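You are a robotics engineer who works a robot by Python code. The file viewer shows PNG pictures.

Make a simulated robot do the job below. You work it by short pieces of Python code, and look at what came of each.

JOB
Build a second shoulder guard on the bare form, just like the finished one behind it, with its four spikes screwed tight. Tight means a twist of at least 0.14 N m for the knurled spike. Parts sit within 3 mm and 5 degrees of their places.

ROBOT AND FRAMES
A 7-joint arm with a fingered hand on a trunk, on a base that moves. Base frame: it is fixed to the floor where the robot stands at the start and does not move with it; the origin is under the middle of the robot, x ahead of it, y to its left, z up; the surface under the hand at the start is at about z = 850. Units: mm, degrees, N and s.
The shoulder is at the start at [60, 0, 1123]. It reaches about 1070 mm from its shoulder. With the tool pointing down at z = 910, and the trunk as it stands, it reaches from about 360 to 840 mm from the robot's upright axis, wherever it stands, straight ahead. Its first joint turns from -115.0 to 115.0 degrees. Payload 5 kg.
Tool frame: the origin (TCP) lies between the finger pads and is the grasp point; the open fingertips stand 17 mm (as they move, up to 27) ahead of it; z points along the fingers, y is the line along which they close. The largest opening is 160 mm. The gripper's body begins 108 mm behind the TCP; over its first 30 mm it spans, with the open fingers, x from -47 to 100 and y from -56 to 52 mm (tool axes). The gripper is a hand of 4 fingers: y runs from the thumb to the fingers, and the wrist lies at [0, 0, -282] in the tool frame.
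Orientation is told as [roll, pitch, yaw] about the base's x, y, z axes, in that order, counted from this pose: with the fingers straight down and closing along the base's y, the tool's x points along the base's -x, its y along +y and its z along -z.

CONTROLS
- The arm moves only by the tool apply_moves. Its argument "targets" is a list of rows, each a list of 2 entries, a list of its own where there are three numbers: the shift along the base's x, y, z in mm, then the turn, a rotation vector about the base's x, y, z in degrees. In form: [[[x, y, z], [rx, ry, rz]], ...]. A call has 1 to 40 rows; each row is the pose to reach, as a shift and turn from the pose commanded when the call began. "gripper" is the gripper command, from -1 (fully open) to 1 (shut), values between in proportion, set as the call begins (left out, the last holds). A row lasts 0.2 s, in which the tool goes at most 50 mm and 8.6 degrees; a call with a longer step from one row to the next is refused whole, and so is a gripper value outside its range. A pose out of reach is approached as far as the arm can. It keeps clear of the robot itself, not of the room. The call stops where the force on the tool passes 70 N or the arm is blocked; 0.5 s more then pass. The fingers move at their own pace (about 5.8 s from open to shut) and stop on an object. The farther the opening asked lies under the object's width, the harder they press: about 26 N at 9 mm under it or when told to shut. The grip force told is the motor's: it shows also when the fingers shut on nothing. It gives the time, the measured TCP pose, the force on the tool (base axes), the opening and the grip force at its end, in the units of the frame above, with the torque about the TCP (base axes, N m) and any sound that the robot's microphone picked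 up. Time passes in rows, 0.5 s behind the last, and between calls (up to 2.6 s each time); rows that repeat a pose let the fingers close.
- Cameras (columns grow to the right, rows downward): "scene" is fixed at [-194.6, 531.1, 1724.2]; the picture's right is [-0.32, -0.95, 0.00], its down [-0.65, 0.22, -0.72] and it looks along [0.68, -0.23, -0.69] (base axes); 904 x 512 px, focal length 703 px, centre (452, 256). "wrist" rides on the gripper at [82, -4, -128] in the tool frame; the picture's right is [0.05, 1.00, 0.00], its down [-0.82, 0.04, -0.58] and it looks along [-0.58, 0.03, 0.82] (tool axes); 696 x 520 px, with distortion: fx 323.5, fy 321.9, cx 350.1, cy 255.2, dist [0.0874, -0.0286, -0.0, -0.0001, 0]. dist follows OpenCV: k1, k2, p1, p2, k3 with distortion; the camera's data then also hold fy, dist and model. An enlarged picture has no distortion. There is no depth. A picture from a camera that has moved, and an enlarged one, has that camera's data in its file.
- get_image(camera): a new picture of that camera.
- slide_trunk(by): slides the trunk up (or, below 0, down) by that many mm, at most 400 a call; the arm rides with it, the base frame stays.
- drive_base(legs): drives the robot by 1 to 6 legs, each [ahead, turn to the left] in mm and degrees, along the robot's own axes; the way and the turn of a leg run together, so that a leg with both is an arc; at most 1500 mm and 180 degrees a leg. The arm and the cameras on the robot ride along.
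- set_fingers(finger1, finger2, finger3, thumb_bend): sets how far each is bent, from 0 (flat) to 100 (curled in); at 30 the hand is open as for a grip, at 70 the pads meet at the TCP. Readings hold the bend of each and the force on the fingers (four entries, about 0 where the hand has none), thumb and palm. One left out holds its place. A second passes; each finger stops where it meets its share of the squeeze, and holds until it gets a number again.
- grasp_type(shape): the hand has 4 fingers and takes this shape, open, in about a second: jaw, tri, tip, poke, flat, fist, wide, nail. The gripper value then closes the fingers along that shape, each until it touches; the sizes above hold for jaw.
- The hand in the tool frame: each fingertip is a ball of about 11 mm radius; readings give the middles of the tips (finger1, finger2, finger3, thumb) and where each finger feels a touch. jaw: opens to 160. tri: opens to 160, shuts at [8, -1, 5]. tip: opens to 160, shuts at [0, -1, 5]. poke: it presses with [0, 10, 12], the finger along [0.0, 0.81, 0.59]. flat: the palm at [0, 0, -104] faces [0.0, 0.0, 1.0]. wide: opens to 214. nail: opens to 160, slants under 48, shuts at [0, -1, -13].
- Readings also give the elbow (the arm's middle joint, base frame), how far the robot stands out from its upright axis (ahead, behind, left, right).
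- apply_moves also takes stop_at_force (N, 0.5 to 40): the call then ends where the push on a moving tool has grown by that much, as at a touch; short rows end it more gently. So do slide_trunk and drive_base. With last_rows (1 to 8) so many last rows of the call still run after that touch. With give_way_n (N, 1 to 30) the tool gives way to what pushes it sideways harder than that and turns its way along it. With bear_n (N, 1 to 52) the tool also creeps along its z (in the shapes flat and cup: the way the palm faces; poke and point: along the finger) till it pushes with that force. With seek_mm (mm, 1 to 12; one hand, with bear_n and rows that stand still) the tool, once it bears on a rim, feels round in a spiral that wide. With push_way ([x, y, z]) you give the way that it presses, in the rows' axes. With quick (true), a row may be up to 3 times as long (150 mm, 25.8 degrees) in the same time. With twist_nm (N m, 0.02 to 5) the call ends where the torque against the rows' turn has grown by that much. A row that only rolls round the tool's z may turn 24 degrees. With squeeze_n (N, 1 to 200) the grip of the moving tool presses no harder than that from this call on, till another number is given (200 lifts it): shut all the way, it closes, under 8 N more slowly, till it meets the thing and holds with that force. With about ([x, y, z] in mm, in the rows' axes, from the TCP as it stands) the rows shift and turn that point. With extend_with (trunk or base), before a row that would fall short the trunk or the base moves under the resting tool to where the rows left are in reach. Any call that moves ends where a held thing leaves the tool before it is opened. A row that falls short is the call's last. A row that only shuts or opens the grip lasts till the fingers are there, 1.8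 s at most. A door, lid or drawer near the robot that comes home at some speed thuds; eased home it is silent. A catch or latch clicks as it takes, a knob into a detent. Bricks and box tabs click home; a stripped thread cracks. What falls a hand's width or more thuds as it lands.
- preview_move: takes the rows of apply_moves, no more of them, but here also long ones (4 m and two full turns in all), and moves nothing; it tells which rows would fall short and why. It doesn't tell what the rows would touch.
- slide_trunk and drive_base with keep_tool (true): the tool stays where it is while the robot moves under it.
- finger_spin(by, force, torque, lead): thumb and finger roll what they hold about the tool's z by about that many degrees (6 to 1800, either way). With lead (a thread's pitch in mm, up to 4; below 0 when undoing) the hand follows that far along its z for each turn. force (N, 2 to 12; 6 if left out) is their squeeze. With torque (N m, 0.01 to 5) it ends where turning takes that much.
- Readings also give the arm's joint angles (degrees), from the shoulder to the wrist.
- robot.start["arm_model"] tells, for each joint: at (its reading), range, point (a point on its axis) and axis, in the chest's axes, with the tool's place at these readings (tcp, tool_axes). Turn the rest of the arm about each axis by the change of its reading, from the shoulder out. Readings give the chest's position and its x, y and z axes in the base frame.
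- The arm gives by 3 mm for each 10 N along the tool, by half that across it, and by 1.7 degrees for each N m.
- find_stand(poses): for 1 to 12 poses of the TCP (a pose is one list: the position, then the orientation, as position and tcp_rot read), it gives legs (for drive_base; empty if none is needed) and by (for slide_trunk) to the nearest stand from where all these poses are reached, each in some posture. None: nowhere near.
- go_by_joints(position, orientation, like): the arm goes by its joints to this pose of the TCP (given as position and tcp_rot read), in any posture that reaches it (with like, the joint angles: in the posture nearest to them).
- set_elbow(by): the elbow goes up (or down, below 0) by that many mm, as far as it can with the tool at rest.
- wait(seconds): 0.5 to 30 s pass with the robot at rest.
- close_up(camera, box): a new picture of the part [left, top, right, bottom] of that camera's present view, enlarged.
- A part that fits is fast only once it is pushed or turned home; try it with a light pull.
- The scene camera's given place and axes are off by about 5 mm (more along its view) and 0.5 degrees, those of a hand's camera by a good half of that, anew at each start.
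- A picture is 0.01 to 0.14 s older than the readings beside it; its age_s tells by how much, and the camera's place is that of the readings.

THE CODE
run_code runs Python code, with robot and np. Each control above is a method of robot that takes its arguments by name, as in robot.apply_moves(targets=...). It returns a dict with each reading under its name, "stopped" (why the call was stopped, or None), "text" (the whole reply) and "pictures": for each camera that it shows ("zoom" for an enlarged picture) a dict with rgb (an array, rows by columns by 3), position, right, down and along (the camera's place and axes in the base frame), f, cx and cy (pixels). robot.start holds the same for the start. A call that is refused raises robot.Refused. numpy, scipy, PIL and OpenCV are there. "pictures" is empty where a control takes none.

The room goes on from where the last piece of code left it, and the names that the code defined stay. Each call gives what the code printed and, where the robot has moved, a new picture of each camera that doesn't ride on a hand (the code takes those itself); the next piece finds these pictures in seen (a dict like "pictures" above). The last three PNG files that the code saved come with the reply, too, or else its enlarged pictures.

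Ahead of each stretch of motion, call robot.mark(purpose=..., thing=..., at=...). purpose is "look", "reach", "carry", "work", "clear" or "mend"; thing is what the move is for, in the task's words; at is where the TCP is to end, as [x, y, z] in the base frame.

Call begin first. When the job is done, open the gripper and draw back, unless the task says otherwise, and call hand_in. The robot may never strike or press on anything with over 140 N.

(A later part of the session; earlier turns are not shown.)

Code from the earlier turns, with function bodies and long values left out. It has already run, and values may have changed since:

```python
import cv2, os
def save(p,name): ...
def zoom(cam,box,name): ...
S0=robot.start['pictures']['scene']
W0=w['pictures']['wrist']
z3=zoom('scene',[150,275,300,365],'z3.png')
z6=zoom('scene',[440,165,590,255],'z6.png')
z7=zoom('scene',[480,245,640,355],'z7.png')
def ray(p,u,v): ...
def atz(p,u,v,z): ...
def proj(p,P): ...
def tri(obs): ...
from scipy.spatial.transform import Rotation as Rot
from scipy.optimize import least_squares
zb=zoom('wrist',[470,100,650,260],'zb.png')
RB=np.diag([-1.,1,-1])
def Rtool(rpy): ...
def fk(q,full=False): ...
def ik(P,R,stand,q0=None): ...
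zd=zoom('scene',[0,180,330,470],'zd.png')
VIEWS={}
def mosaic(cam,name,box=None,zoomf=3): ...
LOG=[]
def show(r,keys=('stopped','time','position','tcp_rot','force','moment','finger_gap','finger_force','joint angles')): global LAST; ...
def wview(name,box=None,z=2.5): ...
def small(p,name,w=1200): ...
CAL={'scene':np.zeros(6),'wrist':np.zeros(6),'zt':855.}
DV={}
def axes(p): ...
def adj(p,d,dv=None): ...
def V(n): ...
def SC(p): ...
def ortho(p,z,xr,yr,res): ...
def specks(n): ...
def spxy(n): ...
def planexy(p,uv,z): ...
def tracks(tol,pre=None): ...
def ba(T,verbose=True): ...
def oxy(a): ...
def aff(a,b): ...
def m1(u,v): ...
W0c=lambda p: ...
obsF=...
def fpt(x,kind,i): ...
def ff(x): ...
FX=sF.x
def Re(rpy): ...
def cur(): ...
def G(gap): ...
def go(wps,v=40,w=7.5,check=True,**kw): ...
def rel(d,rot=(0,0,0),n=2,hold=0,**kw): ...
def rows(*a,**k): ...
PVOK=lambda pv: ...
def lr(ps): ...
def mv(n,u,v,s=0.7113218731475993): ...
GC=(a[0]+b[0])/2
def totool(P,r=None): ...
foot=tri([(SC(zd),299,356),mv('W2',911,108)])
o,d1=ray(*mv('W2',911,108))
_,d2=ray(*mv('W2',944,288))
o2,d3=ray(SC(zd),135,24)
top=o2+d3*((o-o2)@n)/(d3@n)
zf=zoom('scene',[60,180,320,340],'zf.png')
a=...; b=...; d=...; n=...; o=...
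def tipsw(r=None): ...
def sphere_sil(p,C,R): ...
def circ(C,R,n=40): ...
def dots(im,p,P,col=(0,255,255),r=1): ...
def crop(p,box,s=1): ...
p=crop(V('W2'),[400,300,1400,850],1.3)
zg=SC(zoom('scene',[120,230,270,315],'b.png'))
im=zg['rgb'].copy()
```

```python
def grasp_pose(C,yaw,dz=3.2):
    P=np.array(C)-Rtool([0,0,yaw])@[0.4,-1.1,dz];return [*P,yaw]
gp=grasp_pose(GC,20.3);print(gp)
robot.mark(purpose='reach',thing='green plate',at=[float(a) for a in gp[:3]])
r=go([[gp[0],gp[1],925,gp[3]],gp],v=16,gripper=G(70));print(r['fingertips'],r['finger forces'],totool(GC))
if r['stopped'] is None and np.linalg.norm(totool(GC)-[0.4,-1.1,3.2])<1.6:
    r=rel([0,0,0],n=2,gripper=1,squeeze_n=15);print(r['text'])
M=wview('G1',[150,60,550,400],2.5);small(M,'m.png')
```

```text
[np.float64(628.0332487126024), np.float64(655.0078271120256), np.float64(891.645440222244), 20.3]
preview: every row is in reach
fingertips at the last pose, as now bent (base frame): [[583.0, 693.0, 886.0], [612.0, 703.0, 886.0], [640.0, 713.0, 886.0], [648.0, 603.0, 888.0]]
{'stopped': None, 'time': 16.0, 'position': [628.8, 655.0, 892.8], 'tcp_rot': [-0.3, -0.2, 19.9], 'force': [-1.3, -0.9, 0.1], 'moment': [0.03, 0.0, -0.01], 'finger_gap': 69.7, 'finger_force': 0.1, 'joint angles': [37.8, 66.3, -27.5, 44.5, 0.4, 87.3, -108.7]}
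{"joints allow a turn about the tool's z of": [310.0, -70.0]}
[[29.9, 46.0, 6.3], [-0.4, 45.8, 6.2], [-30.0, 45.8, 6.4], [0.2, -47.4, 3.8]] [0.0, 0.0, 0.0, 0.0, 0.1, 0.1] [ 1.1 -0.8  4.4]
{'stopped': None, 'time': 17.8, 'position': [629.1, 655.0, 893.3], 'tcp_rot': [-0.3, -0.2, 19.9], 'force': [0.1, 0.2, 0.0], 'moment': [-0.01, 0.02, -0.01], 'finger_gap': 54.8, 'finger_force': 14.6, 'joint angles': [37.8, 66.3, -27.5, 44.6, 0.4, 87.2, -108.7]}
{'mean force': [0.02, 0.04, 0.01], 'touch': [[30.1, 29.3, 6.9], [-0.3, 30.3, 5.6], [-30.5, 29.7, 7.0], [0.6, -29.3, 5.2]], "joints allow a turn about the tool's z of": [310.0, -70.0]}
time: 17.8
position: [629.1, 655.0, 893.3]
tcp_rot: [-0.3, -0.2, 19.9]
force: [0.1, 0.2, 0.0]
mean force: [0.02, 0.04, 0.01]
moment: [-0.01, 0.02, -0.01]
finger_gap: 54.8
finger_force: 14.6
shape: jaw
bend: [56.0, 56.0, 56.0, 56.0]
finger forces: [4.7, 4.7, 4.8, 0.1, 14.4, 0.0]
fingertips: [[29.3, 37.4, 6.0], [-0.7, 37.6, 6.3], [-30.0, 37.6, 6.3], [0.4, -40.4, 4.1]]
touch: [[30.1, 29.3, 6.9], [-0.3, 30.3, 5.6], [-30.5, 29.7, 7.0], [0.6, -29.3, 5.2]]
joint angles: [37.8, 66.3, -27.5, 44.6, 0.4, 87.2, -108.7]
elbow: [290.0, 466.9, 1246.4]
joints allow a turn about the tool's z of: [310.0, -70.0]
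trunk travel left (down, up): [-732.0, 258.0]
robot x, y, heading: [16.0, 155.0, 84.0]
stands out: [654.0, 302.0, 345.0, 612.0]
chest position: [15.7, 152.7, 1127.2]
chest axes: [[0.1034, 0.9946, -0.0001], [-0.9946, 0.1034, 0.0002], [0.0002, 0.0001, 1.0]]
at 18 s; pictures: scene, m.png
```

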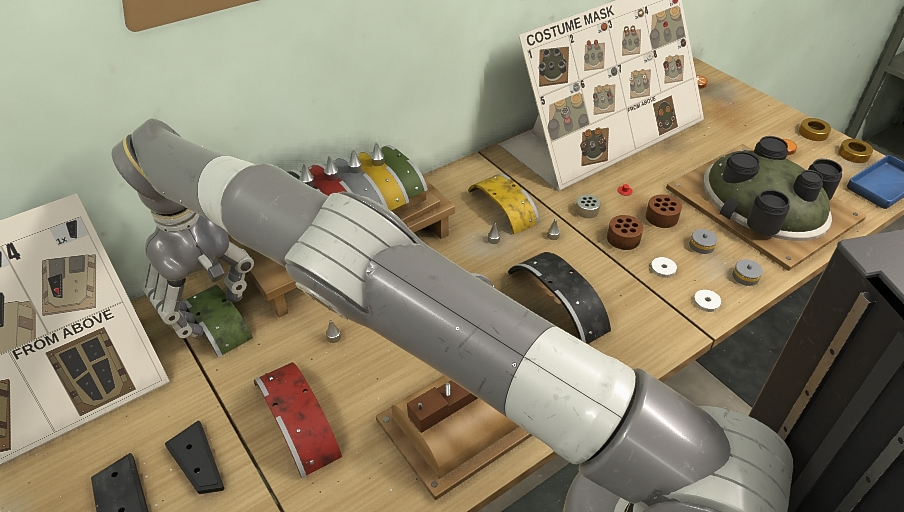

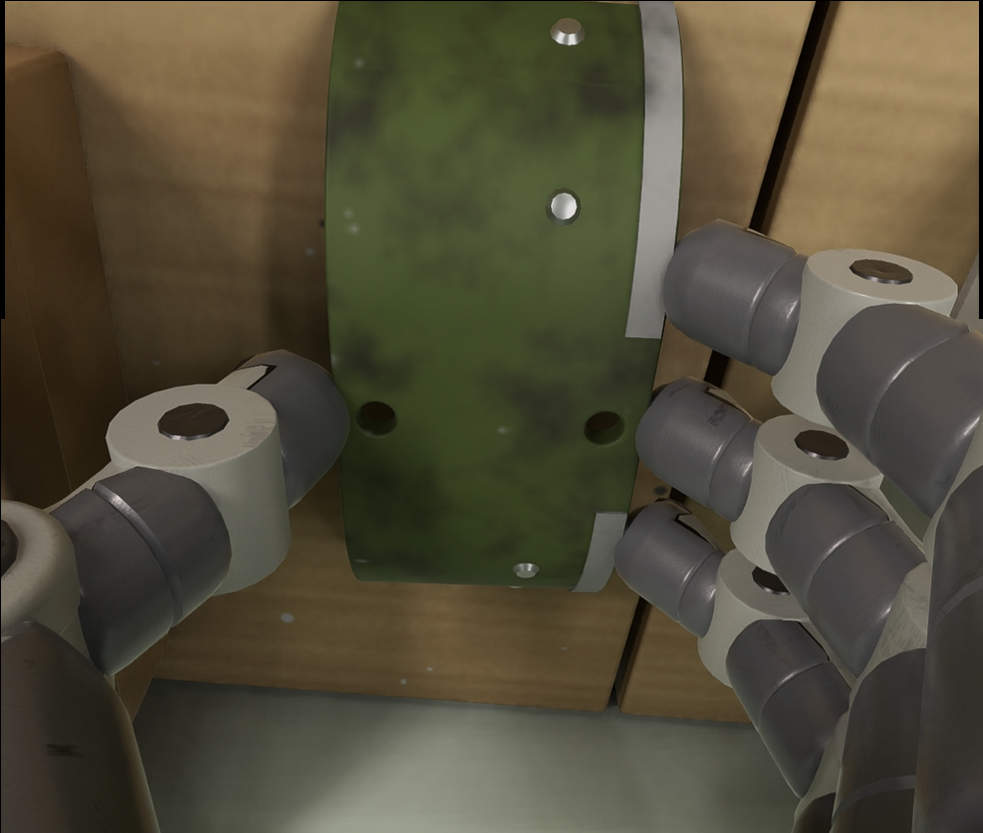

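```python
def refit_form():
    global FX
    sF=least_squares(ff,FX);FX=sF.x;print('form',FX,np.abs(sF.fun).max().round(1))
refit_form()
C0=(fpt(FX,'sb',0)+fpt(FX,'sb',1))/2;print(C0)
robot.mark(purpose='carry',thing='green plate',at=[float(C0[0]),float(C0[1]),945])
r=go([[629,655,945,20],[610,640,1000,15],[520,540,1030,-30],[400,290,1030,-140],[C0[0],C0[1],1005,-163.5]]);print(r['finger forces'],r['fingertips'],r.get('touch'))
M=wview('W3');specks('W3');ba(tracks(5),False);ba(tracks(1.2));print(small(M,'m.png'))
```

```text
form [369.8 194.3 922.4  16.6  44.    6.   23.2   9.2  15.8   9.8  10.2   9.7] 2.0
[363.5 215.4 922.4]
preview: every row is in reach
fingertips at the last pose, as now bent (base frame): [[403.0, 187.0, 998.0], [375.0, 178.0, 998.0], [346.0, 170.0, 998.0], [352.0, 253.0, 999.0]]
{'stopped': None, 'time': 24.2, 'position': [364.7, 214.4, 1003.7], 'tcp_rot': [-0.1, -0.1, -163.3], 'force': [0.2, 0.1, -0.2], 'moment': [-0.04, 0.0, -0.01], 'finger_gap': 54.7, 'finger_force': 14.5, 'joint angles': [-1.9, 36.8, -102.0, 134.2, 21.1, 73.2, 11.6]}
{'touch': [[31.0, 30.9, 6.7], [-0.1, 29.5, 5.3], [-30.5, 30.3, 6.9], [0.3, -30.3, 5.0]], "joints allow a turn about the tool's z of": [240.0, -220.0]}
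[4.8, 4.8, 4.8, 0.0, 14.4, 0.0] [[29.3, 37.4, 6.0], [-0.7, 37.6, 6.3], [-30.0, 37.6, 6.3], [0.4, -40.4, 4.1]] [[31.0, 30.9, 6.7], [-0.1, 29.5, 5.3], [-30.5, 30.3, 6.9], [0.3, -30.3, 5.0]]
73 tracks {'S0': 70, 'W0': 20, 'W1': 48, 'W2': 12, 'W3': 7} med err 0.025 
scene [ 1.54  0.54  8.13 -0.55 -0.12  0.1 ] [0.87 2.17 2.1  0.03 0.04 0.03] 
wrist [-0.14  0.28 -1.51 -0.06  0.11 -0.2 ] [0.3  1.71 2.4  0.05 0.05 0.05] zt 851.57 2.94 
 {'W0': array([ 0.04,  0.03,  0.24,  0.02, -0.06,  0.03]), 'W1': array([-0.15, -0.14, -0.3 , -0.06,  0.04,  0.03]), 'W2': array([ 0.13,  0.06, -0.  ,  0.  , -0.02, -0.01]), 'W3': array([-0.03,  0.06,  0.07,  0.  , -0.  , -0.05])}
0.7113218731475993
at 24 s; pictures: scene, m.png
```

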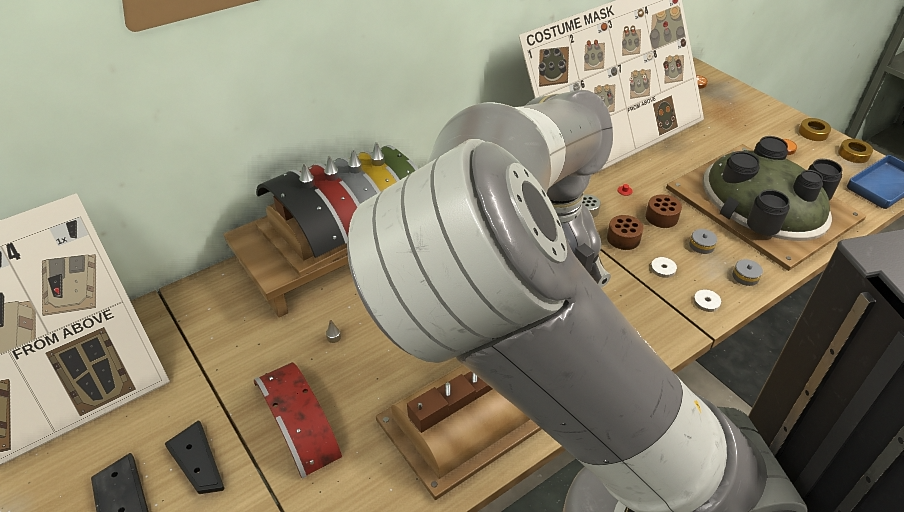

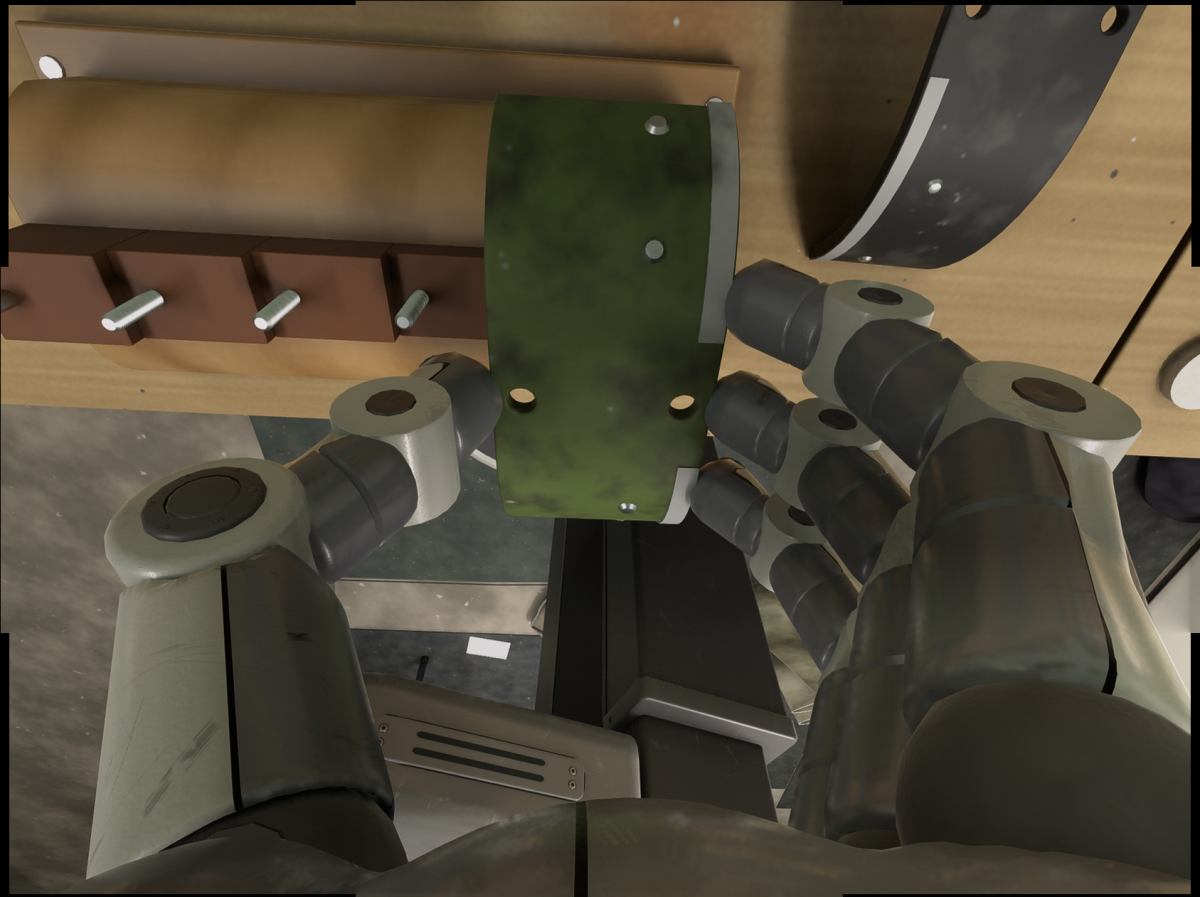

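```python
def wz(view,box,name=None):
    r=robot.close_up(camera='wrist',box=box);p=dict(list(r['pictures'].values())[0]);p['read']=VIEWS[view]['read'];p['view']=view
    assert np.allclose(p['position'],VIEWS[view]['position'],atol=1.5)
    for k in('position','right','down','along'): p[k]=VIEWS[view][k]
    if name: save(p,name)
    return p
def WC(p): return adj(p,CAL['wrist'],DV.get(p['view']))
refit_form()
zs=wz('W3',[45,140,265,240]);zh=wz('W3',[280,185,420,290])
p=WC(zs);im=p['rgb'].copy()
for i in (2,3,4): dots(im,p,circ(fpt(FX,'st',i),2.2,14),(255,0,0),.7);dots(im,p,circ(fpt(FX,'sb',i),3,14),(0,255,0),.7)
save(cv2.resize(im[150:350],None,fx=2,fy=2,interpolation=cv2.INTER_CUBIC),'a.png');save(zh,'b.png')
```

```text
form [370.2 193.9 922.4  16.6  44.    6.   23.2   9.2  15.8   9.8  10.2   9.7] 2.0
at 24 s; pictures: a.png, b.png
```

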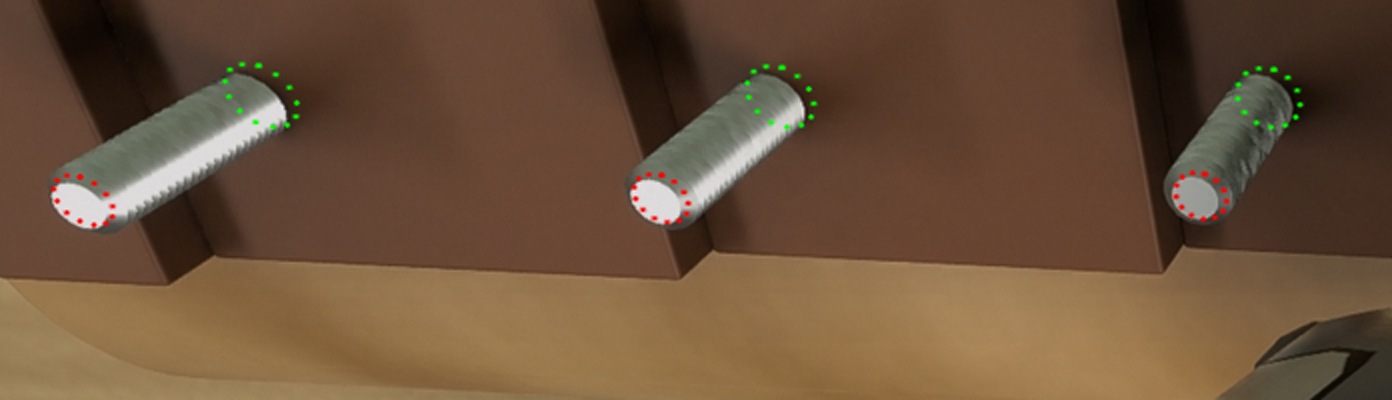

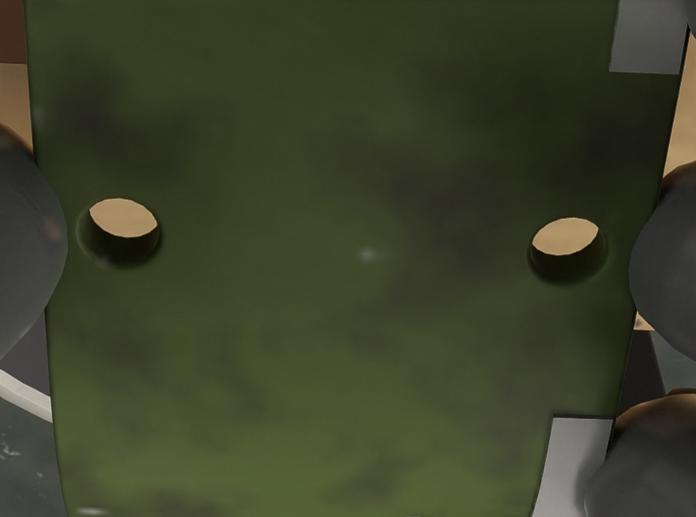

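```python
h=lambda u,v:((u+.5)/2-.5,(v+.5)/2-.5+150)
obsW=[(zs,'st',4,*h(80,206)),(zs,'st',3,*h(655,202)),(zs,'st',2,*h(1196,199.5))]
def ff(x):
    e=[(proj(SC(p),fpt(x,k,i))[0]-[u,v])*(1 if k in('st','pt') else .4) for p,k,i,u,v in obsF]
    e+=[(proj(WC(p),fpt(x,k,i))[0]-[u,v]) for p,k,i,u,v in obsW]
    return np.concatenate(e+[[(x[4]-44)*30,(x[5]-6)*30]])
refit_form()
def fitcirc(p,C,R,B=np.eye(3),span=2.5,fitR=False):
    im=cv2.GaussianBlur(np.log(p['rgb'].astype(np.float32)+12),(0,0),1.0);t=np.linspace(0,2*np.pi,48,endpoint=False)
    D=np.cos(t)[:,None]*B[:,0]+np.sin(t)[:,None]*B[:,1]
    def sc(a,b,R):
        c=C+a*B[:,0]+b*B[:,1];uv=proj(p,np.vstack([c+(R-.18)*D,c+(R+.18)*D])).astype(np.float32)
        s=cv2.remap(im,uv[None,:,0].copy(),uv[None,:,1].copy(),cv2.INTER_LINEAR)[0];return np.sqrt(np.linalg.norm(s[:48]-s[48:],axis=1)).mean()
    g=np.arange(-span,span+.01,.2);_,a,b=max((sc(a,b,R),a,b) for a in g for b in g)
    g=np.arange(-.3,.31,.05);s,a,b,R=max((sc(a+i,b+j,R+k),a+i,b+j,R+k) for i in g for j in g for k in(np.arange(-.4,.41,.1) if fitR else [0]))
    return C+a*B[:,0]+b*B[:,1],R,s
def toolpose(view):
    r=VIEWS[view]['read'];dv=DV.get(view,np.zeros(6))
    return np.array(r['position'])+dv[:3],Rot.from_rotvec(np.radians(dv[3:])).as_matrix()@Rtool(r['tcp_rot'])
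def inhand(zp,z0=4.9,name='b.png'):
    p=WC(zp);T,Rt=toolpose(zp['view']);H=[];im=p['rgb'].copy()
    for y in(-22,22):
        C,R,s=fitcirc(p,T+Rt@[0.5,y-.5,z0],4,Rt,fitR=True);H.append(C);dots(im,p,C+circ([0,0,0],R,24)@Rt.T,(255,0,255),.8);print(' R',round(R,2),'score',round(s,2))
    H=np.array(H);k=44/np.linalg.norm(H[0]-H[1]);H2=p['position']+(H-p['position'])*k;save(im,name)
    with np.printoptions(precision=2): print('tool (given depth)',((H-T)@Rt).ravel(),'\ntool (by spacing)',((H2-T)@Rt).ravel())
    return ((H+H2)/2-T)@Rt
HT=inhand(zh)
print([fpt(FX,'st',i) for i in range(1,5)],fpt(FX,'pt',0))
print('black',tri([(SC(z7),406,173.5),mv('W3',977,7)]),tri([(SC(z7),506,123),mv('W3',1113,17.5)]))
```

```text
form [369.9 194.1 922.9  16.6  44.    6.   23.1   9.2  15.8   9.8  10.1   9.8] 1.1
 R 4.0 score 0.86
 R 3.9 score 0.9
tool (given depth) [ -0.3 -22.1   4.9  -0.   21.9   4.9] 
tool (by spacing) [ -0.3 -22.1   4.9   0.   21.9   4.9]
[array([357.3, 236.2, 946. ]), array([344.8, 278.4, 952. ]), array([332.2, 320.5, 958. ]), array([319.6, 362.6, 964.1])] [369.9 194.1 932.1]
black (array([486.5, 136.6, 911.3]), [np.float64(0.02248817204332422), np.float64(0.02248817204335878)]) (array([499.5,  93. , 908.4]), [np.float64(0.44084932149780753), np.float64(0.44084932149782685)])
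at 24 s; pictures: b.png
```

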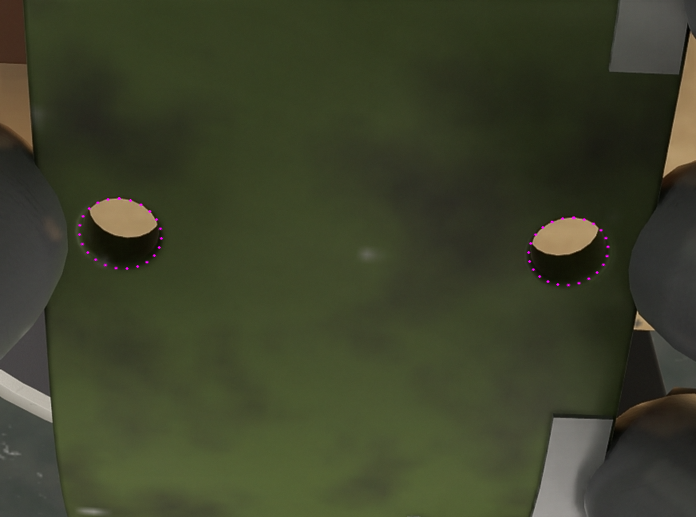

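```python
def place_pose(k,HT,h,tilt=0,flip=False):
    # HT[0]: hole on the thumb side, HT[1]: finger side. flip: fingers on the high side
    hi,lo=(HT[1],HT[0]) if flip else (HT[0],HT[1])
    d=HT[1]-HT[0];yaw=FX[3]-(0 if flip else 180)-np.degrees(np.arctan2(d[0],d[1]))
    a=np.radians(FX[3]);Wv=np.array([np.cos(a),np.sin(a),0])
    R=Rot.from_rotvec(Wv*np.radians(tilt))*Re([0,0,yaw]);Rt=R.as_matrix()@RB
    S=fpt(FX,'sb',k+1)+[0,0,h+3];P=S-Rt@(hi+[0,0,3]);e=R.as_euler('xyz',degrees=True)
    if e[2]>75:e[2]-=360
    return [*P,*e]
def holes_err(k,HT,T=None,Rt=None,flip=False):
    if T is None: T,Rt=np.array(LOG[-1]['position']),Rtool(LOG[-1]['tcp_rot'])
    hi,lo=(HT[1],HT[0]) if flip else (HT[0],HT[1]);seat=FX[2]+6*k
    E=np.array([T+Rt@(hi+[0,0,3])-np.r_[fpt(FX,'sb',k+1)[:2],seat+3],T+Rt@(lo+[0,0,3])-np.r_[fpt(FX,'sb',k)[:2],seat+3]])
    with np.printoptions(precision=2): print('hole - pin (x,y,height over seat): plain',E[0],'trim',E[1])
    return E
pp=place_pose(0,HT,27,5);print(np.array(pp))
r=go([pp],v=16,w=2);holes_err(0,HT)
M=wview('W4',[0,0,696,380]);specks('W4');ba(tracks(3),False);ba(tracks(1.2));refit_form();holes_err(0,HT,*toolpose('W4'))
p=V('W4');im=p['rgb'].copy()
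for i in (1,2,3,4): dots(im,p,circ(fpt(FX,'st',i),2,14),(255,0,0),.7);dots(im,p,circ(fpt(FX,'sb',i),3,14),(0,255,0),.7)
for i in range(5): dots(im,p,[fpt(FX,'lo+',i),fpt(FX,'lo-',i)],(0,255,255),1.5)
save(im[100:900,:1200],'a.png')
```

```text
[ 364.   214.5  958.8   -5.    -0.  -163.8]
preview: every row is in reach
fingertips at the last pose, as now bent (base frame): [[402.0, 187.0, 950.0], [373.0, 179.0, 950.0], [344.0, 171.0, 950.0], [352.0, 253.0, 958.0]]
{'stopped': None, 'time': 25.7, 'position': [361.8, 215.1, 959.7], 'tcp_rot': [-4.7, 0.0, -163.7], 'force': [0.4, 0.8, 0.0], 'moment': [0.0, 0.03, 0.0], 'finger_gap': 54.7, 'finger_force': 14.5, 'joint angles': [8.8, 33.9, -90.6, 136.1, 28.0, 67.8, 8.4]}
{'touch': [[29.7, 29.7, 6.7], [-0.3, 30.6, 5.9], [-29.5, 29.8, 7.3], [-0.2, -29.5, 4.5]], "joints allow a turn about the tool's z of": [240.0, -220.0]}
hole - pin (x,y,height over seat): plain [-2.2   0.55 27.76] trim [-2.18  0.67 24.16]
74 tracks {'S0': 70, 'W0': 20, 'W1': 48, 'W2': 12, 'W3': 8, 'W4': 3} med err 0.027 
scene [ 1.2   0.92  9.   -0.55 -0.11  0.1 ] [0.85 2.02 1.89 0.03 0.04 0.03] 
wrist [-0.26 -0.02 -0.59 -0.04  0.11 -0.19] [0.28 1.54 2.18 0.05 0.05 0.05] zt 850.77 2.68 
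 {'W1': array([-0.13, -0.2 , -0.22, -0.06,  0.03,  0.03]), 'W2': array([ 0.13,  0.04,  0.06, -0.  , -0.03, -0.01]), 'W3': array([ 0.37,  0.07,  0.43,  0.05, -0.02, -0.04]), 'W4': array([-0.44,  0.01, -0.52, -0.04,  0.  , -0.02])}
form [370.  194.2 922.3  16.6  44.    6.   23.1   9.2  15.8   9.7  10.2   9.8] 1.2
hole - pin (x,y,height over seat): plain [-2.75  0.44 27.8 ] trim [-2.74  0.55 24.22]
at 26 s; pictures: scene, a.png
```

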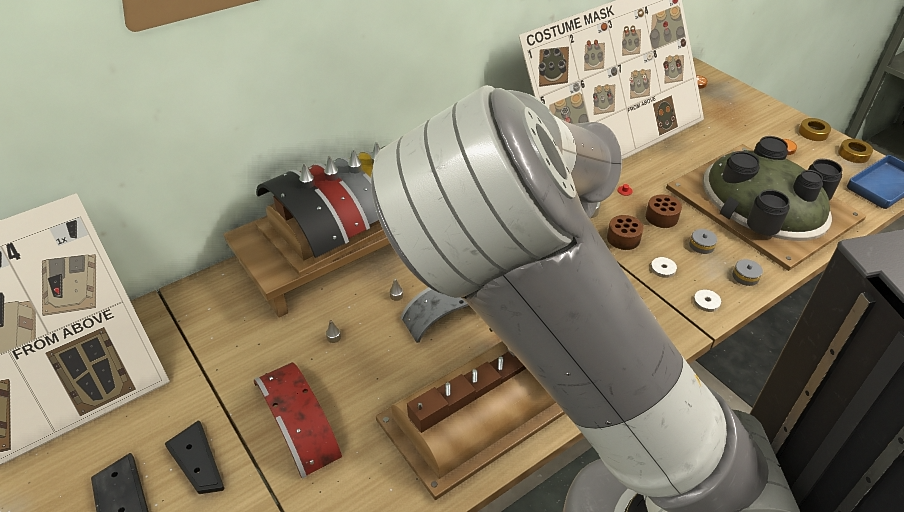

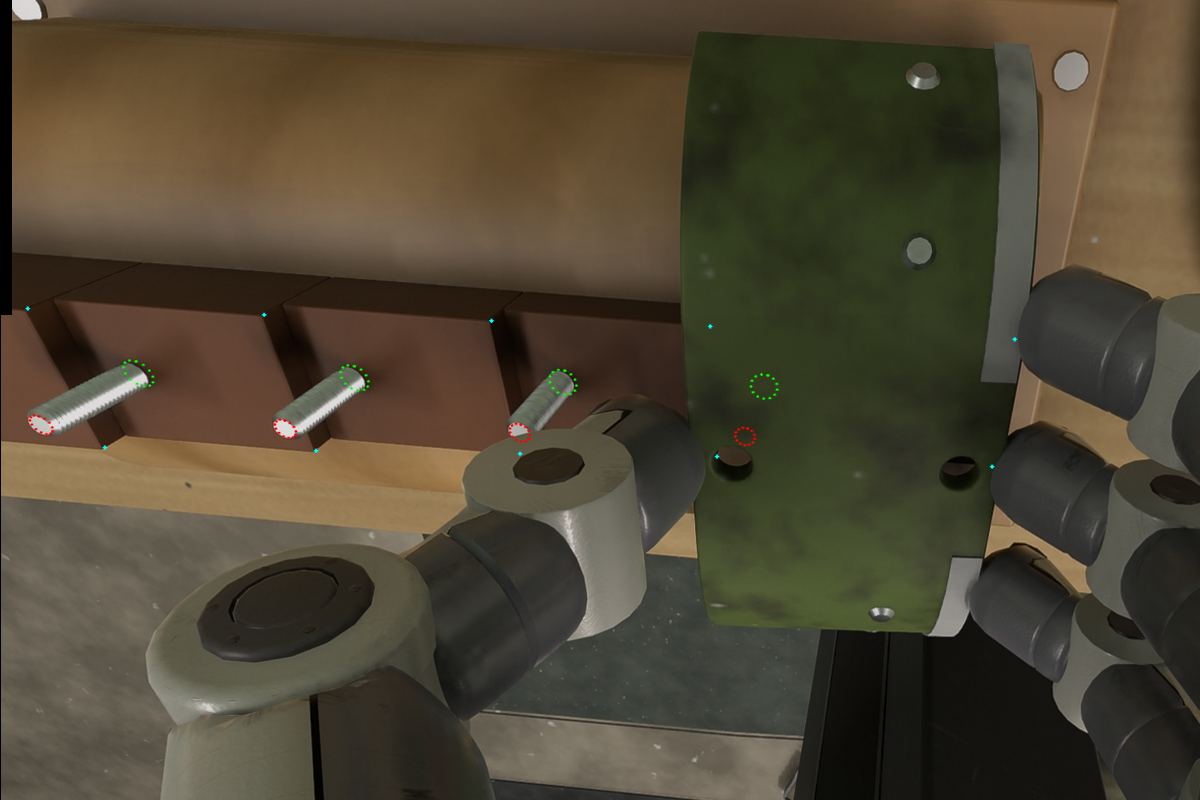

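```python
def errnow(k,HT,view,flip=False):
    dv=DV[view];return holes_err(k,HT,np.array(LOG[-1]['position'])+dv[:3],Rtool(LOG[-1]['tcp_rot']),flip)
r=rel([2.7,-.5,-3],n=2,stop_at_force=4);E=errnow(0,HT,'W4')
e=E.mean(0)
if np.linalg.norm(e[:2])<1.5 and r['stopped'] is None:
    T=[[[-e[0],-e[1],-z],[0,0,0]] for z in(1,3,5,7,9,11,12,13,14,15)]
    r=robot.apply_moves(targets=T,stop_at_force=3);show(r);E=errnow(0,HT,'W4');print(r['finger forces'])
M=wview('G2',[150,100,500,350],3.5);small(M,'m.png')
```

```text
{'stopped': None, 'time': 26.4, 'position': [365.7, 213.9, 956.2], 'tcp_rot': [-4.8, 0.0, -163.8], 'force': [0.1, 0.3, 0.8], 'moment': [-0.02, 0.01, 0.03], 'finger_gap': 54.7, 'finger_force': 15.1, 'joint angles': [10.0, 34.1, -89.5, 135.7, 28.4, 67.6, 8.2]}
{'touch': [[30.3, 29.6, 6.8], [-0.1, 29.9, 6.1], [-30.0, 29.8, 7.0], [0.7, -30.0, 5.7]], "joints allow a turn about the tool's z of": [240.0, -220.0]}
hole - pin (x,y,height over seat): plain [ 1.18 -0.74 24.35] trim [ 1.13 -0.63 20.67]
{'stopped': "stopped in row 10: the force on the tool changed by as much as was asked; the commanded pose now lies on the row's line, as far along as the tool got", 'time': 29.0, 'position': [362.7, 215.8, 942.4], 'tcp_rot': [-4.8, 0.0, -163.8], 'force': [-0.6, -0.6, -0.3], 'moment': [0.0, 0.01, 0.01], 'finger_gap': 54.7, 'finger_force': 15.3, 'joint angles': [11.7, 34.6, -87.0, 136.7, 31.0, 65.6, 7.5]}
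{'touch': [[29.9, 29.1, 6.2], [-0.1, 28.5, 5.6], [-30.0, 29.0, 7.3], [-0.2, -30.6, 6.0]], "joints allow a turn about the tool's z of": [240.0, -220.0], 'stopped in row 10': "the force on the tool changed by as much as was asked; the commanded pose now lies on the row's line, as far along as the tool got"}
hole - pin (x,y,height over seat): plain [-1.82  1.16 10.55] trim [-1.87  1.27  6.87]
[4.8, 4.8, 4.6, 0.1, 13.7, 0.0]
at 29 s; pictures: scene, m.png
```

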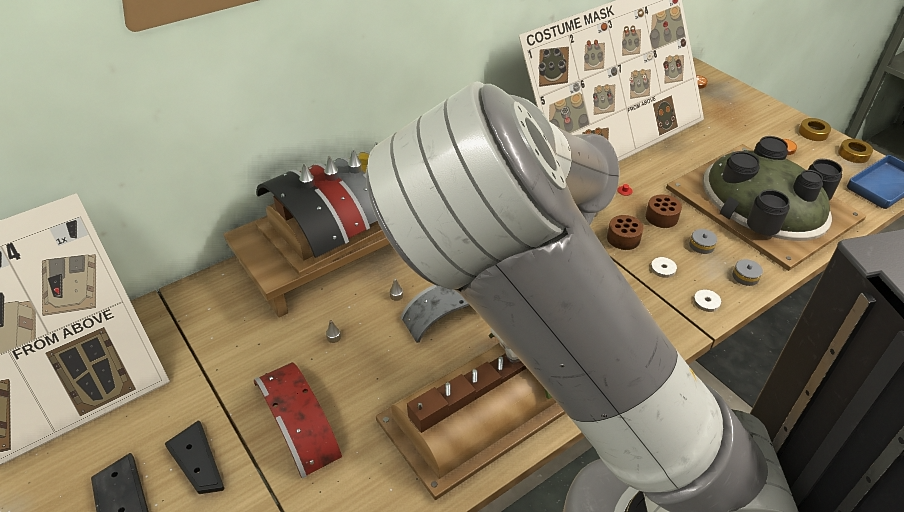

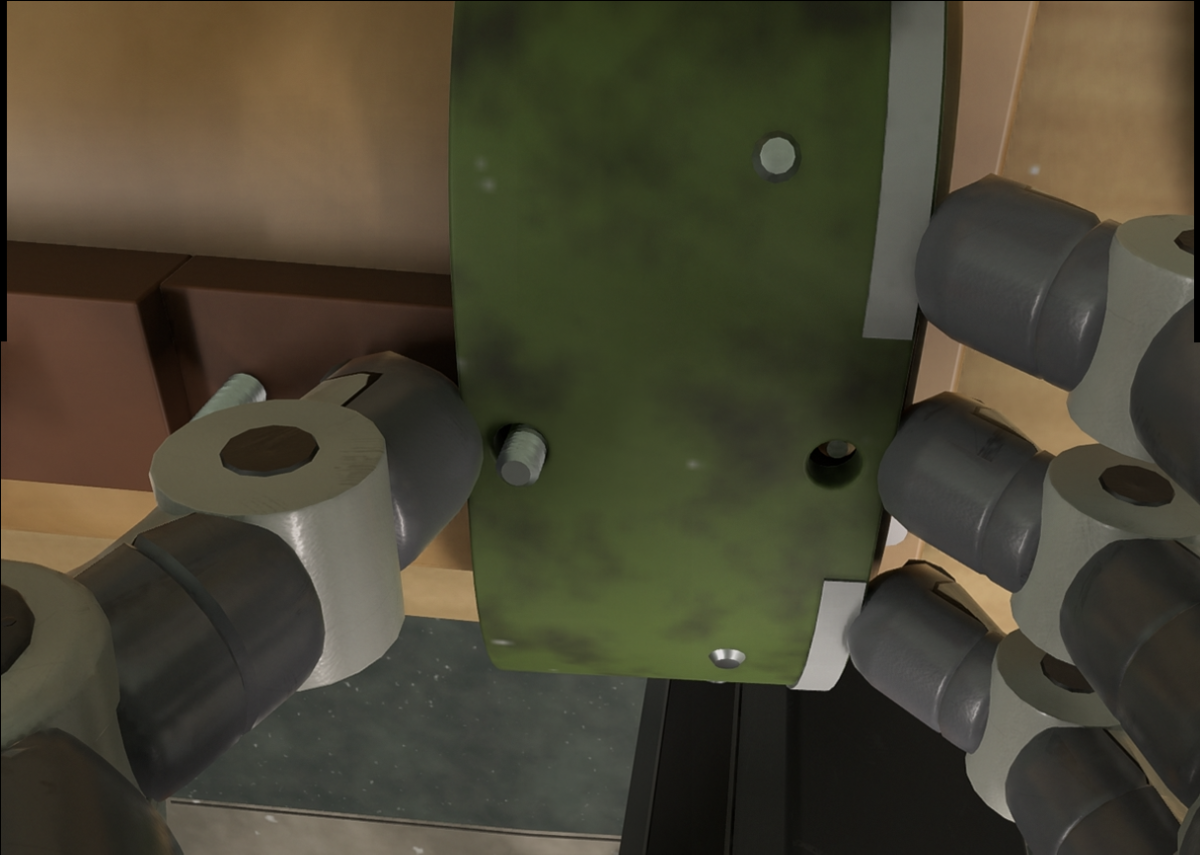

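```python
M=wview('W5',[0,0,696,380]);specks('W5');ba(tracks(3),False);ba(tracks(1.2));refit_form();holes_err(0,HT,*toolpose('W5'))
def formover(n,name='a.png',box=(0,100,1200,900)):
    p=V(n);im=p['rgb'].copy()
    for i in (1,2,3,4): dots(im,p,circ(fpt(FX,'st',i),2,14),(255,0,0),.7)
    for i in (0,5): dots(im,p,circ(fpt(FX,'pt',i),1.5,10),(255,0,0),.7)
    for i in range(5): dots(im,p,[fpt(FX,'lo+',i),fpt(FX,'lo-',i)],(0,255,255),1.2)
    save(im[box[1]:box[3],box[0]:box[2]],name)
formover('W5')
zh=wz('W5',[280,185,420,290]);inhand(zh)
robot.mark(purpose='clear',thing='green plate',at=[364,215,1000])
r=rel([0,0,0],n=2,gripper=G(68));print(r['fingertips'],r['finger forces'])
M=wview('G3',[150,100,500,350],3.5);small(M,'m.png')
```

```text
74 tracks {'S0': 70, 'W0': 20, 'W1': 48, 'W2': 12, 'W3': 8, 'W4': 3, 'W5': 3} med err 0.026 
scene [ 1.08  0.13  7.87 -0.55 -0.11  0.1 ] [0.85 1.97 1.83 0.03 0.04 0.03] 
wrist [-0.14  0.92 -1.71 -0.04  0.11 -0.19] [0.27 1.49 2.11 0.05 0.05 0.05] zt 851.99 2.61 
 {'W2': array([ 0.12,  0.1 , -0.05,  0.  , -0.03, -0.01]), 'W3': array([ 0.41,  0.25,  0.22,  0.05, -0.03, -0.03]), 'W4': array([-0.4 ,  0.26, -0.77, -0.02, -0.01, -0.01]), 'W5': array([-0.06, -0.46,  0.65, -0.03,  0.02, -0.01])}
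form [370.  194.3 923.6  16.6  44.    6.   23.1   9.2  15.8   9.7  10.2   9.8] 1.1
hole - pin (x,y,height over seat): plain [-1.44  0.59 10.46] trim [-1.51  0.69  6.79]
 R 3.8 score 0.65
 R 3.9 score 0.82
tool (given depth) [  1.25 -22.3    4.9    1.    22.1    4.9 ] 
tool (by spacing) [  1.99 -22.13   3.69   1.74  21.87   3.69]
{'stopped': None, 'time': 30.3, 'position': [365.0, 215.9, 942.6], 'tcp_rot': [-4.8, 0.0, -163.8], 'force': [0.0, -0.3, 0.2], 'moment': [0.01, 0.0, 0.02], 'finger_gap': 67.8, 'finger_force': 0.0, 'joint angles': [12.0, 34.7, -86.7, 136.6, 31.1, 65.6, 7.4]}
{'mean force': [0.06, -0.22, 0.28], "joints allow a turn about the tool's z of": [240.0, -220.0]}
[[30.6, 44.9, 5.8], [0.2, 43.4, 5.9], [-30.0, 44.4, 6.3], [0.6, -46.9, 5.0]] [0.0, 0.1, 0.0, 0.1, 0.1, 0.0]
at 30 s; pictures: scene, a.png, b.png, m.png
```

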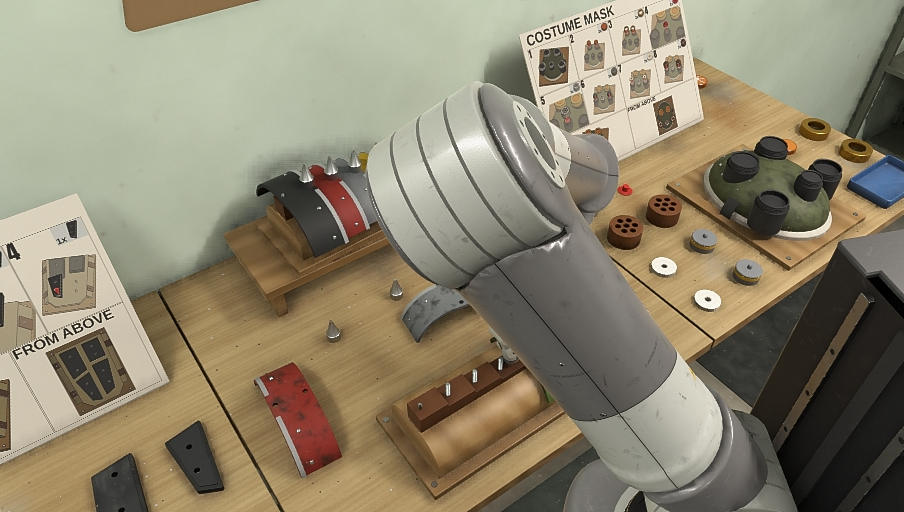

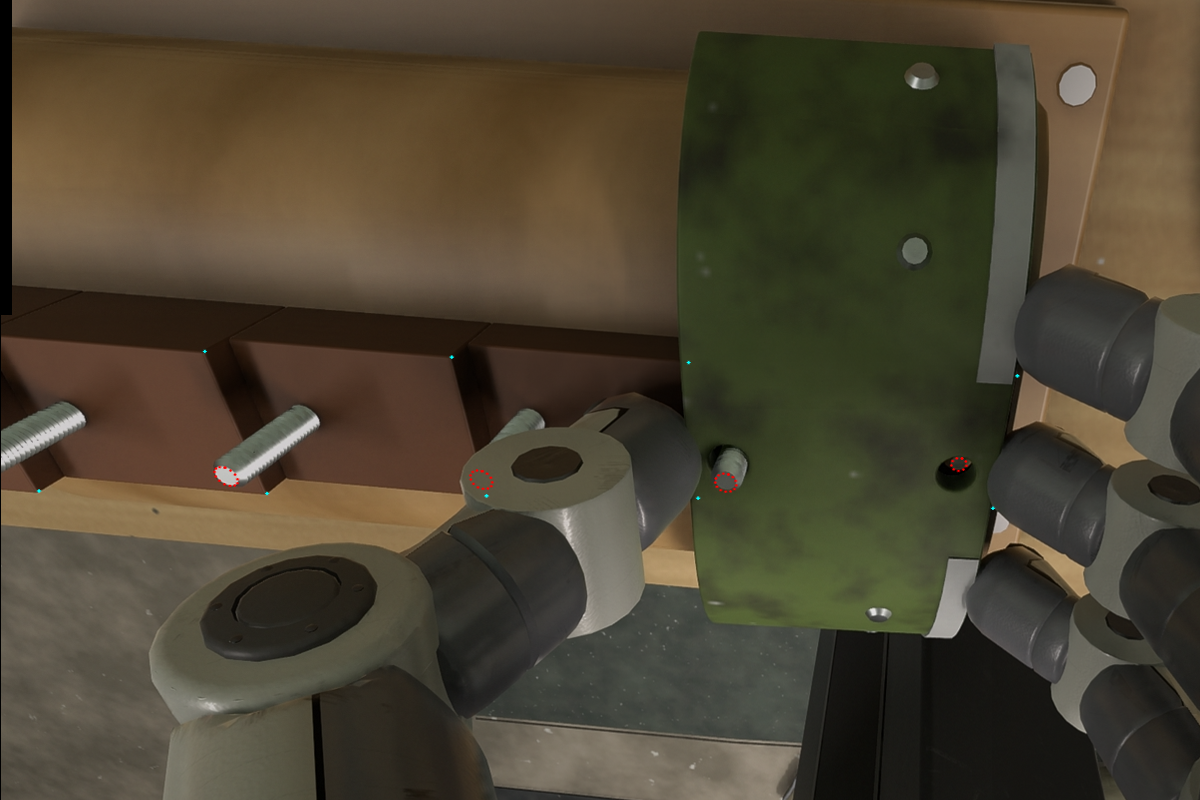

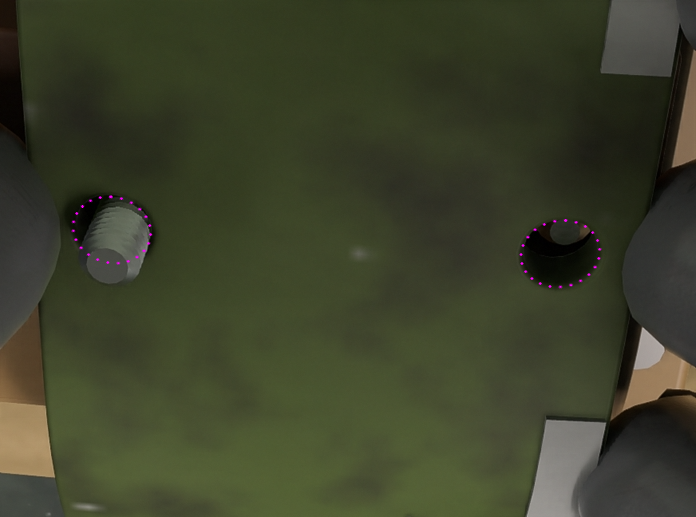

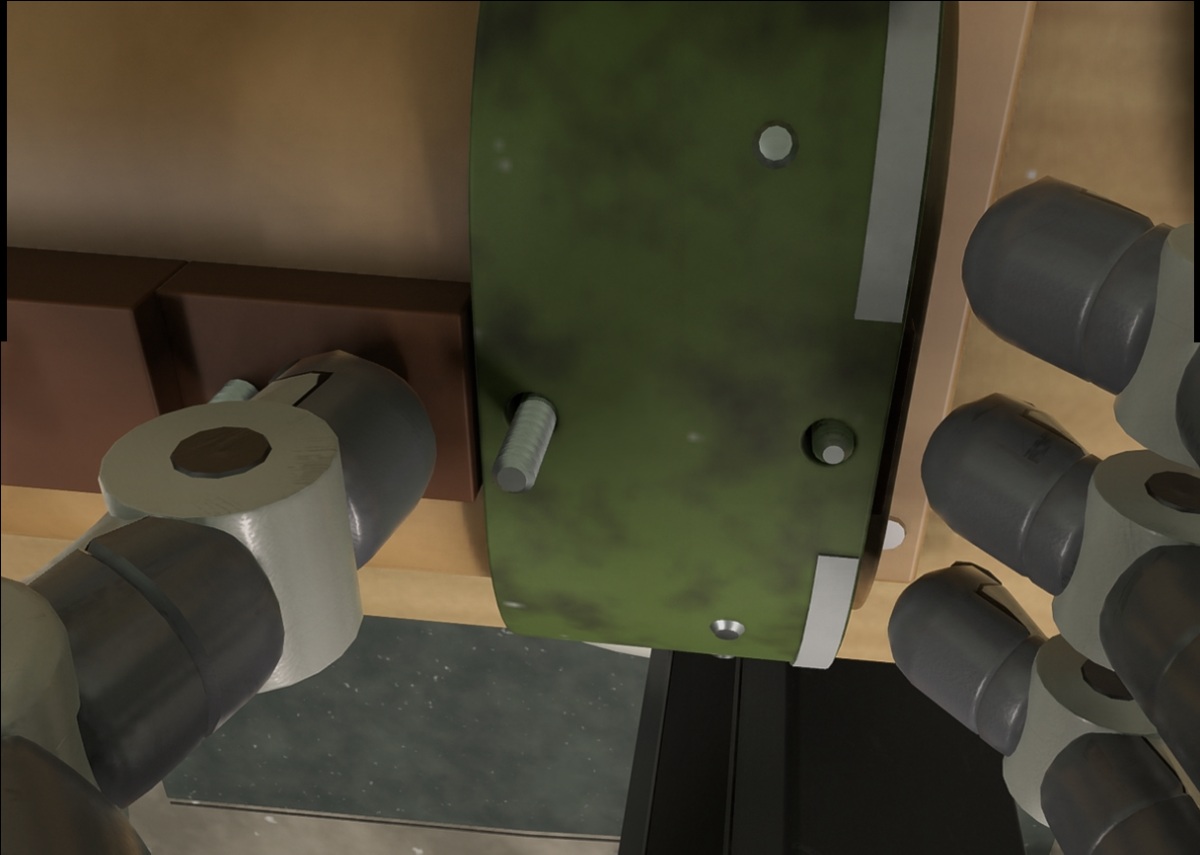

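```python
def ba(T,verbose=True,free=None):
    wn=[n for n in VIEWS if VIEWS[n]['cam']=='wrist' and 'sp' in VIEWS[n]]
    ob={n:np.array([(k,t[n]) for k,t in enumerate(T) if n in t]).reshape(-1,2).astype(int) for n in VIEWS if 'sp' in VIEWS[n]}
    def setx(x):
        CAL['scene']=x[:6].copy();CAL['wrist']=x[6:12].copy();CAL['zt']=x[12]
        for i,n in enumerate(wn): DV[n]=x[13+6*i:19+6*i].copy()
    def f(x,raw=False):
        setx(x);XY=[];W=[];K=[]
        for n,o in ob.items():
            if not len(o): continue
            p=V(n);xy,t=planexy(p,p['sp'][o[:,1],:2],CAL['zt']);XY.append(xy);W.append(1/(0.04+0.2*t/p['f']));K.append(o[:,0])
        XY=np.vstack(XY);W=np.concatenate(W);K=np.concatenate(K)
        m=np.stack([np.bincount(K,XY[:,j]*W*W) for j in(0,1)],1)/np.bincount(K,W*W)[:,None]
        e=(XY-m[K])
        if raw: return np.linalg.norm(e,axis=1)
        e=(e*W[:,None]).ravel();e=np.sign(e)*np.sqrt(4*np.log1p(e*e/4))
        pr=[x[:6]/[5,5,8,.5,.5,.5],x[6:12]/[3,3,4,.3,.3,.3],[(x[12]-851.3)/.6]]+[x[13+6*i:19+6*i]/[.5,.5,.5,.08,.08,.08] for i in range(len(wn))]
        return np.concatenate([e]+pr)
    x0=np.concatenate([CAL['scene'],CAL['wrist'],[CAL['zt']]]+[DV.get(n,np.zeros(6)) for n in wn])
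    s=least_squares(f,x0,x_scale='jac',max_nfev=30);e=f(s.x,True);setx(s.x)
    if verbose:
        with np.printoptions(precision=2):
            print(len(T),'tracks',{n:len(ob[n]) for n in wn[-2:]},'med err',round(np.median(e),3),'wrist',s.x[6:12],'zt',round(s.x[12],2),{n:DV[n] for n in wn[-2:]})
def look(n,box=[0,0,696,380]):
    M=wview(n,box);specks(n);ba(tracks(3),False);ba(tracks(1.2));refit_form();return M
ba(tracks(1.2));refit_form()
a=tri([(SC(z6),444.5,117),(W0c(zb),176,373)])[0];b=tri([(SC(z6),335.5,164),(W0c(zb),277,356)])[0]
def plate(a,b):
    d=a-b;yaw=np.degrees(np.arctan2(-d[0],d[1]));yaw-=360*(yaw>75);print('plate',(a+b)/2,round(yaw,2),round(np.linalg.norm(d),2),round(d[2],2));return (a+b)/2,yaw
YC,yy=plate(a,b);YH=(a,b)
Ry=Rtool([0,0,yy])
print('board',(tri([(SC(S0),519,34),(W0c(W0),487,414)])[0]-YC)@Ry,(tri([(SC(S0),559,189),(W0c(W0),430,204)])[0]-YC)@Ry,'stand',(tri([(SC(z6),111,232),mv('W1',221,180)])[0]-YC)@Ry)
robot.mark(purpose='clear',thing='green plate',at=[365,216,990])
r=go([[365,216,975,-3,0,-164],[395,208,1015,0,0,-164]],gripper=G(74))
robot.mark(purpose='reach',thing='yellow plate',at=[float(YC[0]),float(YC[1]),897])
r=go([[690,120,1010,yy],[YC[0],YC[1],955,yy]])
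M=look('W6');small(M,'m.png')
```

```text
74 tracks {'W4': 3, 'W5': 3} med err 0.02 wrist [ 0.02  0.55 -1.36 -0.05  0.07 -0.2 ] zt 851.31 {'W4': array([-0.47,  0.25, -0.85, -0.02, -0.01, -0.03]), 'W5': array([-0.07, -0.46,  0.73, -0.03,  0.01, -0.02])}
form [369.9 194.3 922.9  16.6  44.    6.   23.2   9.2  15.8   9.8  10.1   9.7] 1.3
plate [746.1 110.2 893.6] -165.55 44.04 0.05
board [ 127.2  113.2 -222.6] [-21.8 117.7  35.8] stand [ -16.9 -121.1  -29. ]
preview: every row is in reach
fingertips at the last pose, as now bent (base frame): [[435.0, 173.0, 1009.0], [407.0, 165.0, 1009.0], [378.0, 157.0, 1009.0], [382.0, 252.0, 1011.0]]
{'stopped': None, 'time': 31.6, 'position': [395.2, 206.5, 1014.4], 'tcp_rot': [0.2, 0.1, -164.4], 'force': [0.3, -0.6, -0.1], 'moment': [0.03, 0.0, 0.02], 'finger_gap': 73.7, 'finger_force': 0.1, 'joint angles': [4.0, 35.7, -97.7, 128.9, 19.5, 74.4, 13.3]}
{"joints allow a turn about the tool's z of": [240.0, -220.0]}
preview: every row is in reach
fingertips at the last pose, as now bent (base frame): [[786.0, 73.0, 949.0], [757.0, 65.0, 949.0], [728.0, 58.0, 949.0], [733.0, 159.0, 952.0]]
{'stopped': None, 'time': 34.4, 'position': [745.4, 109.8, 955.2], 'tcp_rot': [-0.3, -0.3, -165.2], 'force': [0.3, 0.5, 0.9], 'moment': [0.0, 0.0, 0.04], 'finger_gap': 73.8, 'finger_force': 0.1, 'joint angles': [70.0, 67.9, -60.6, 50.4, 23.0, 101.3, 15.5]}
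{"joints allow a turn about the tool's z of": [190.0, -210.0]}
83 tracks {'W5': 3, 'W6': 17} med err 0.019 wrist [-0.14  0.37 -1.2  -0.03  0.05 -0.15] zt 851.35 {'W5': array([-0.16, -0.64,  0.84, -0.04,  0.01, -0.03]), 'W6': array([ 0.3 ,  0.44, -0.64,  0.02, -0.04,  0.03])}
form [370.  194.3 922.8  16.6  44.    6.   23.2   9.2  15.8   9.8  10.1   9.7] 1.3
at 34 s; pictures: scene, m.png
```

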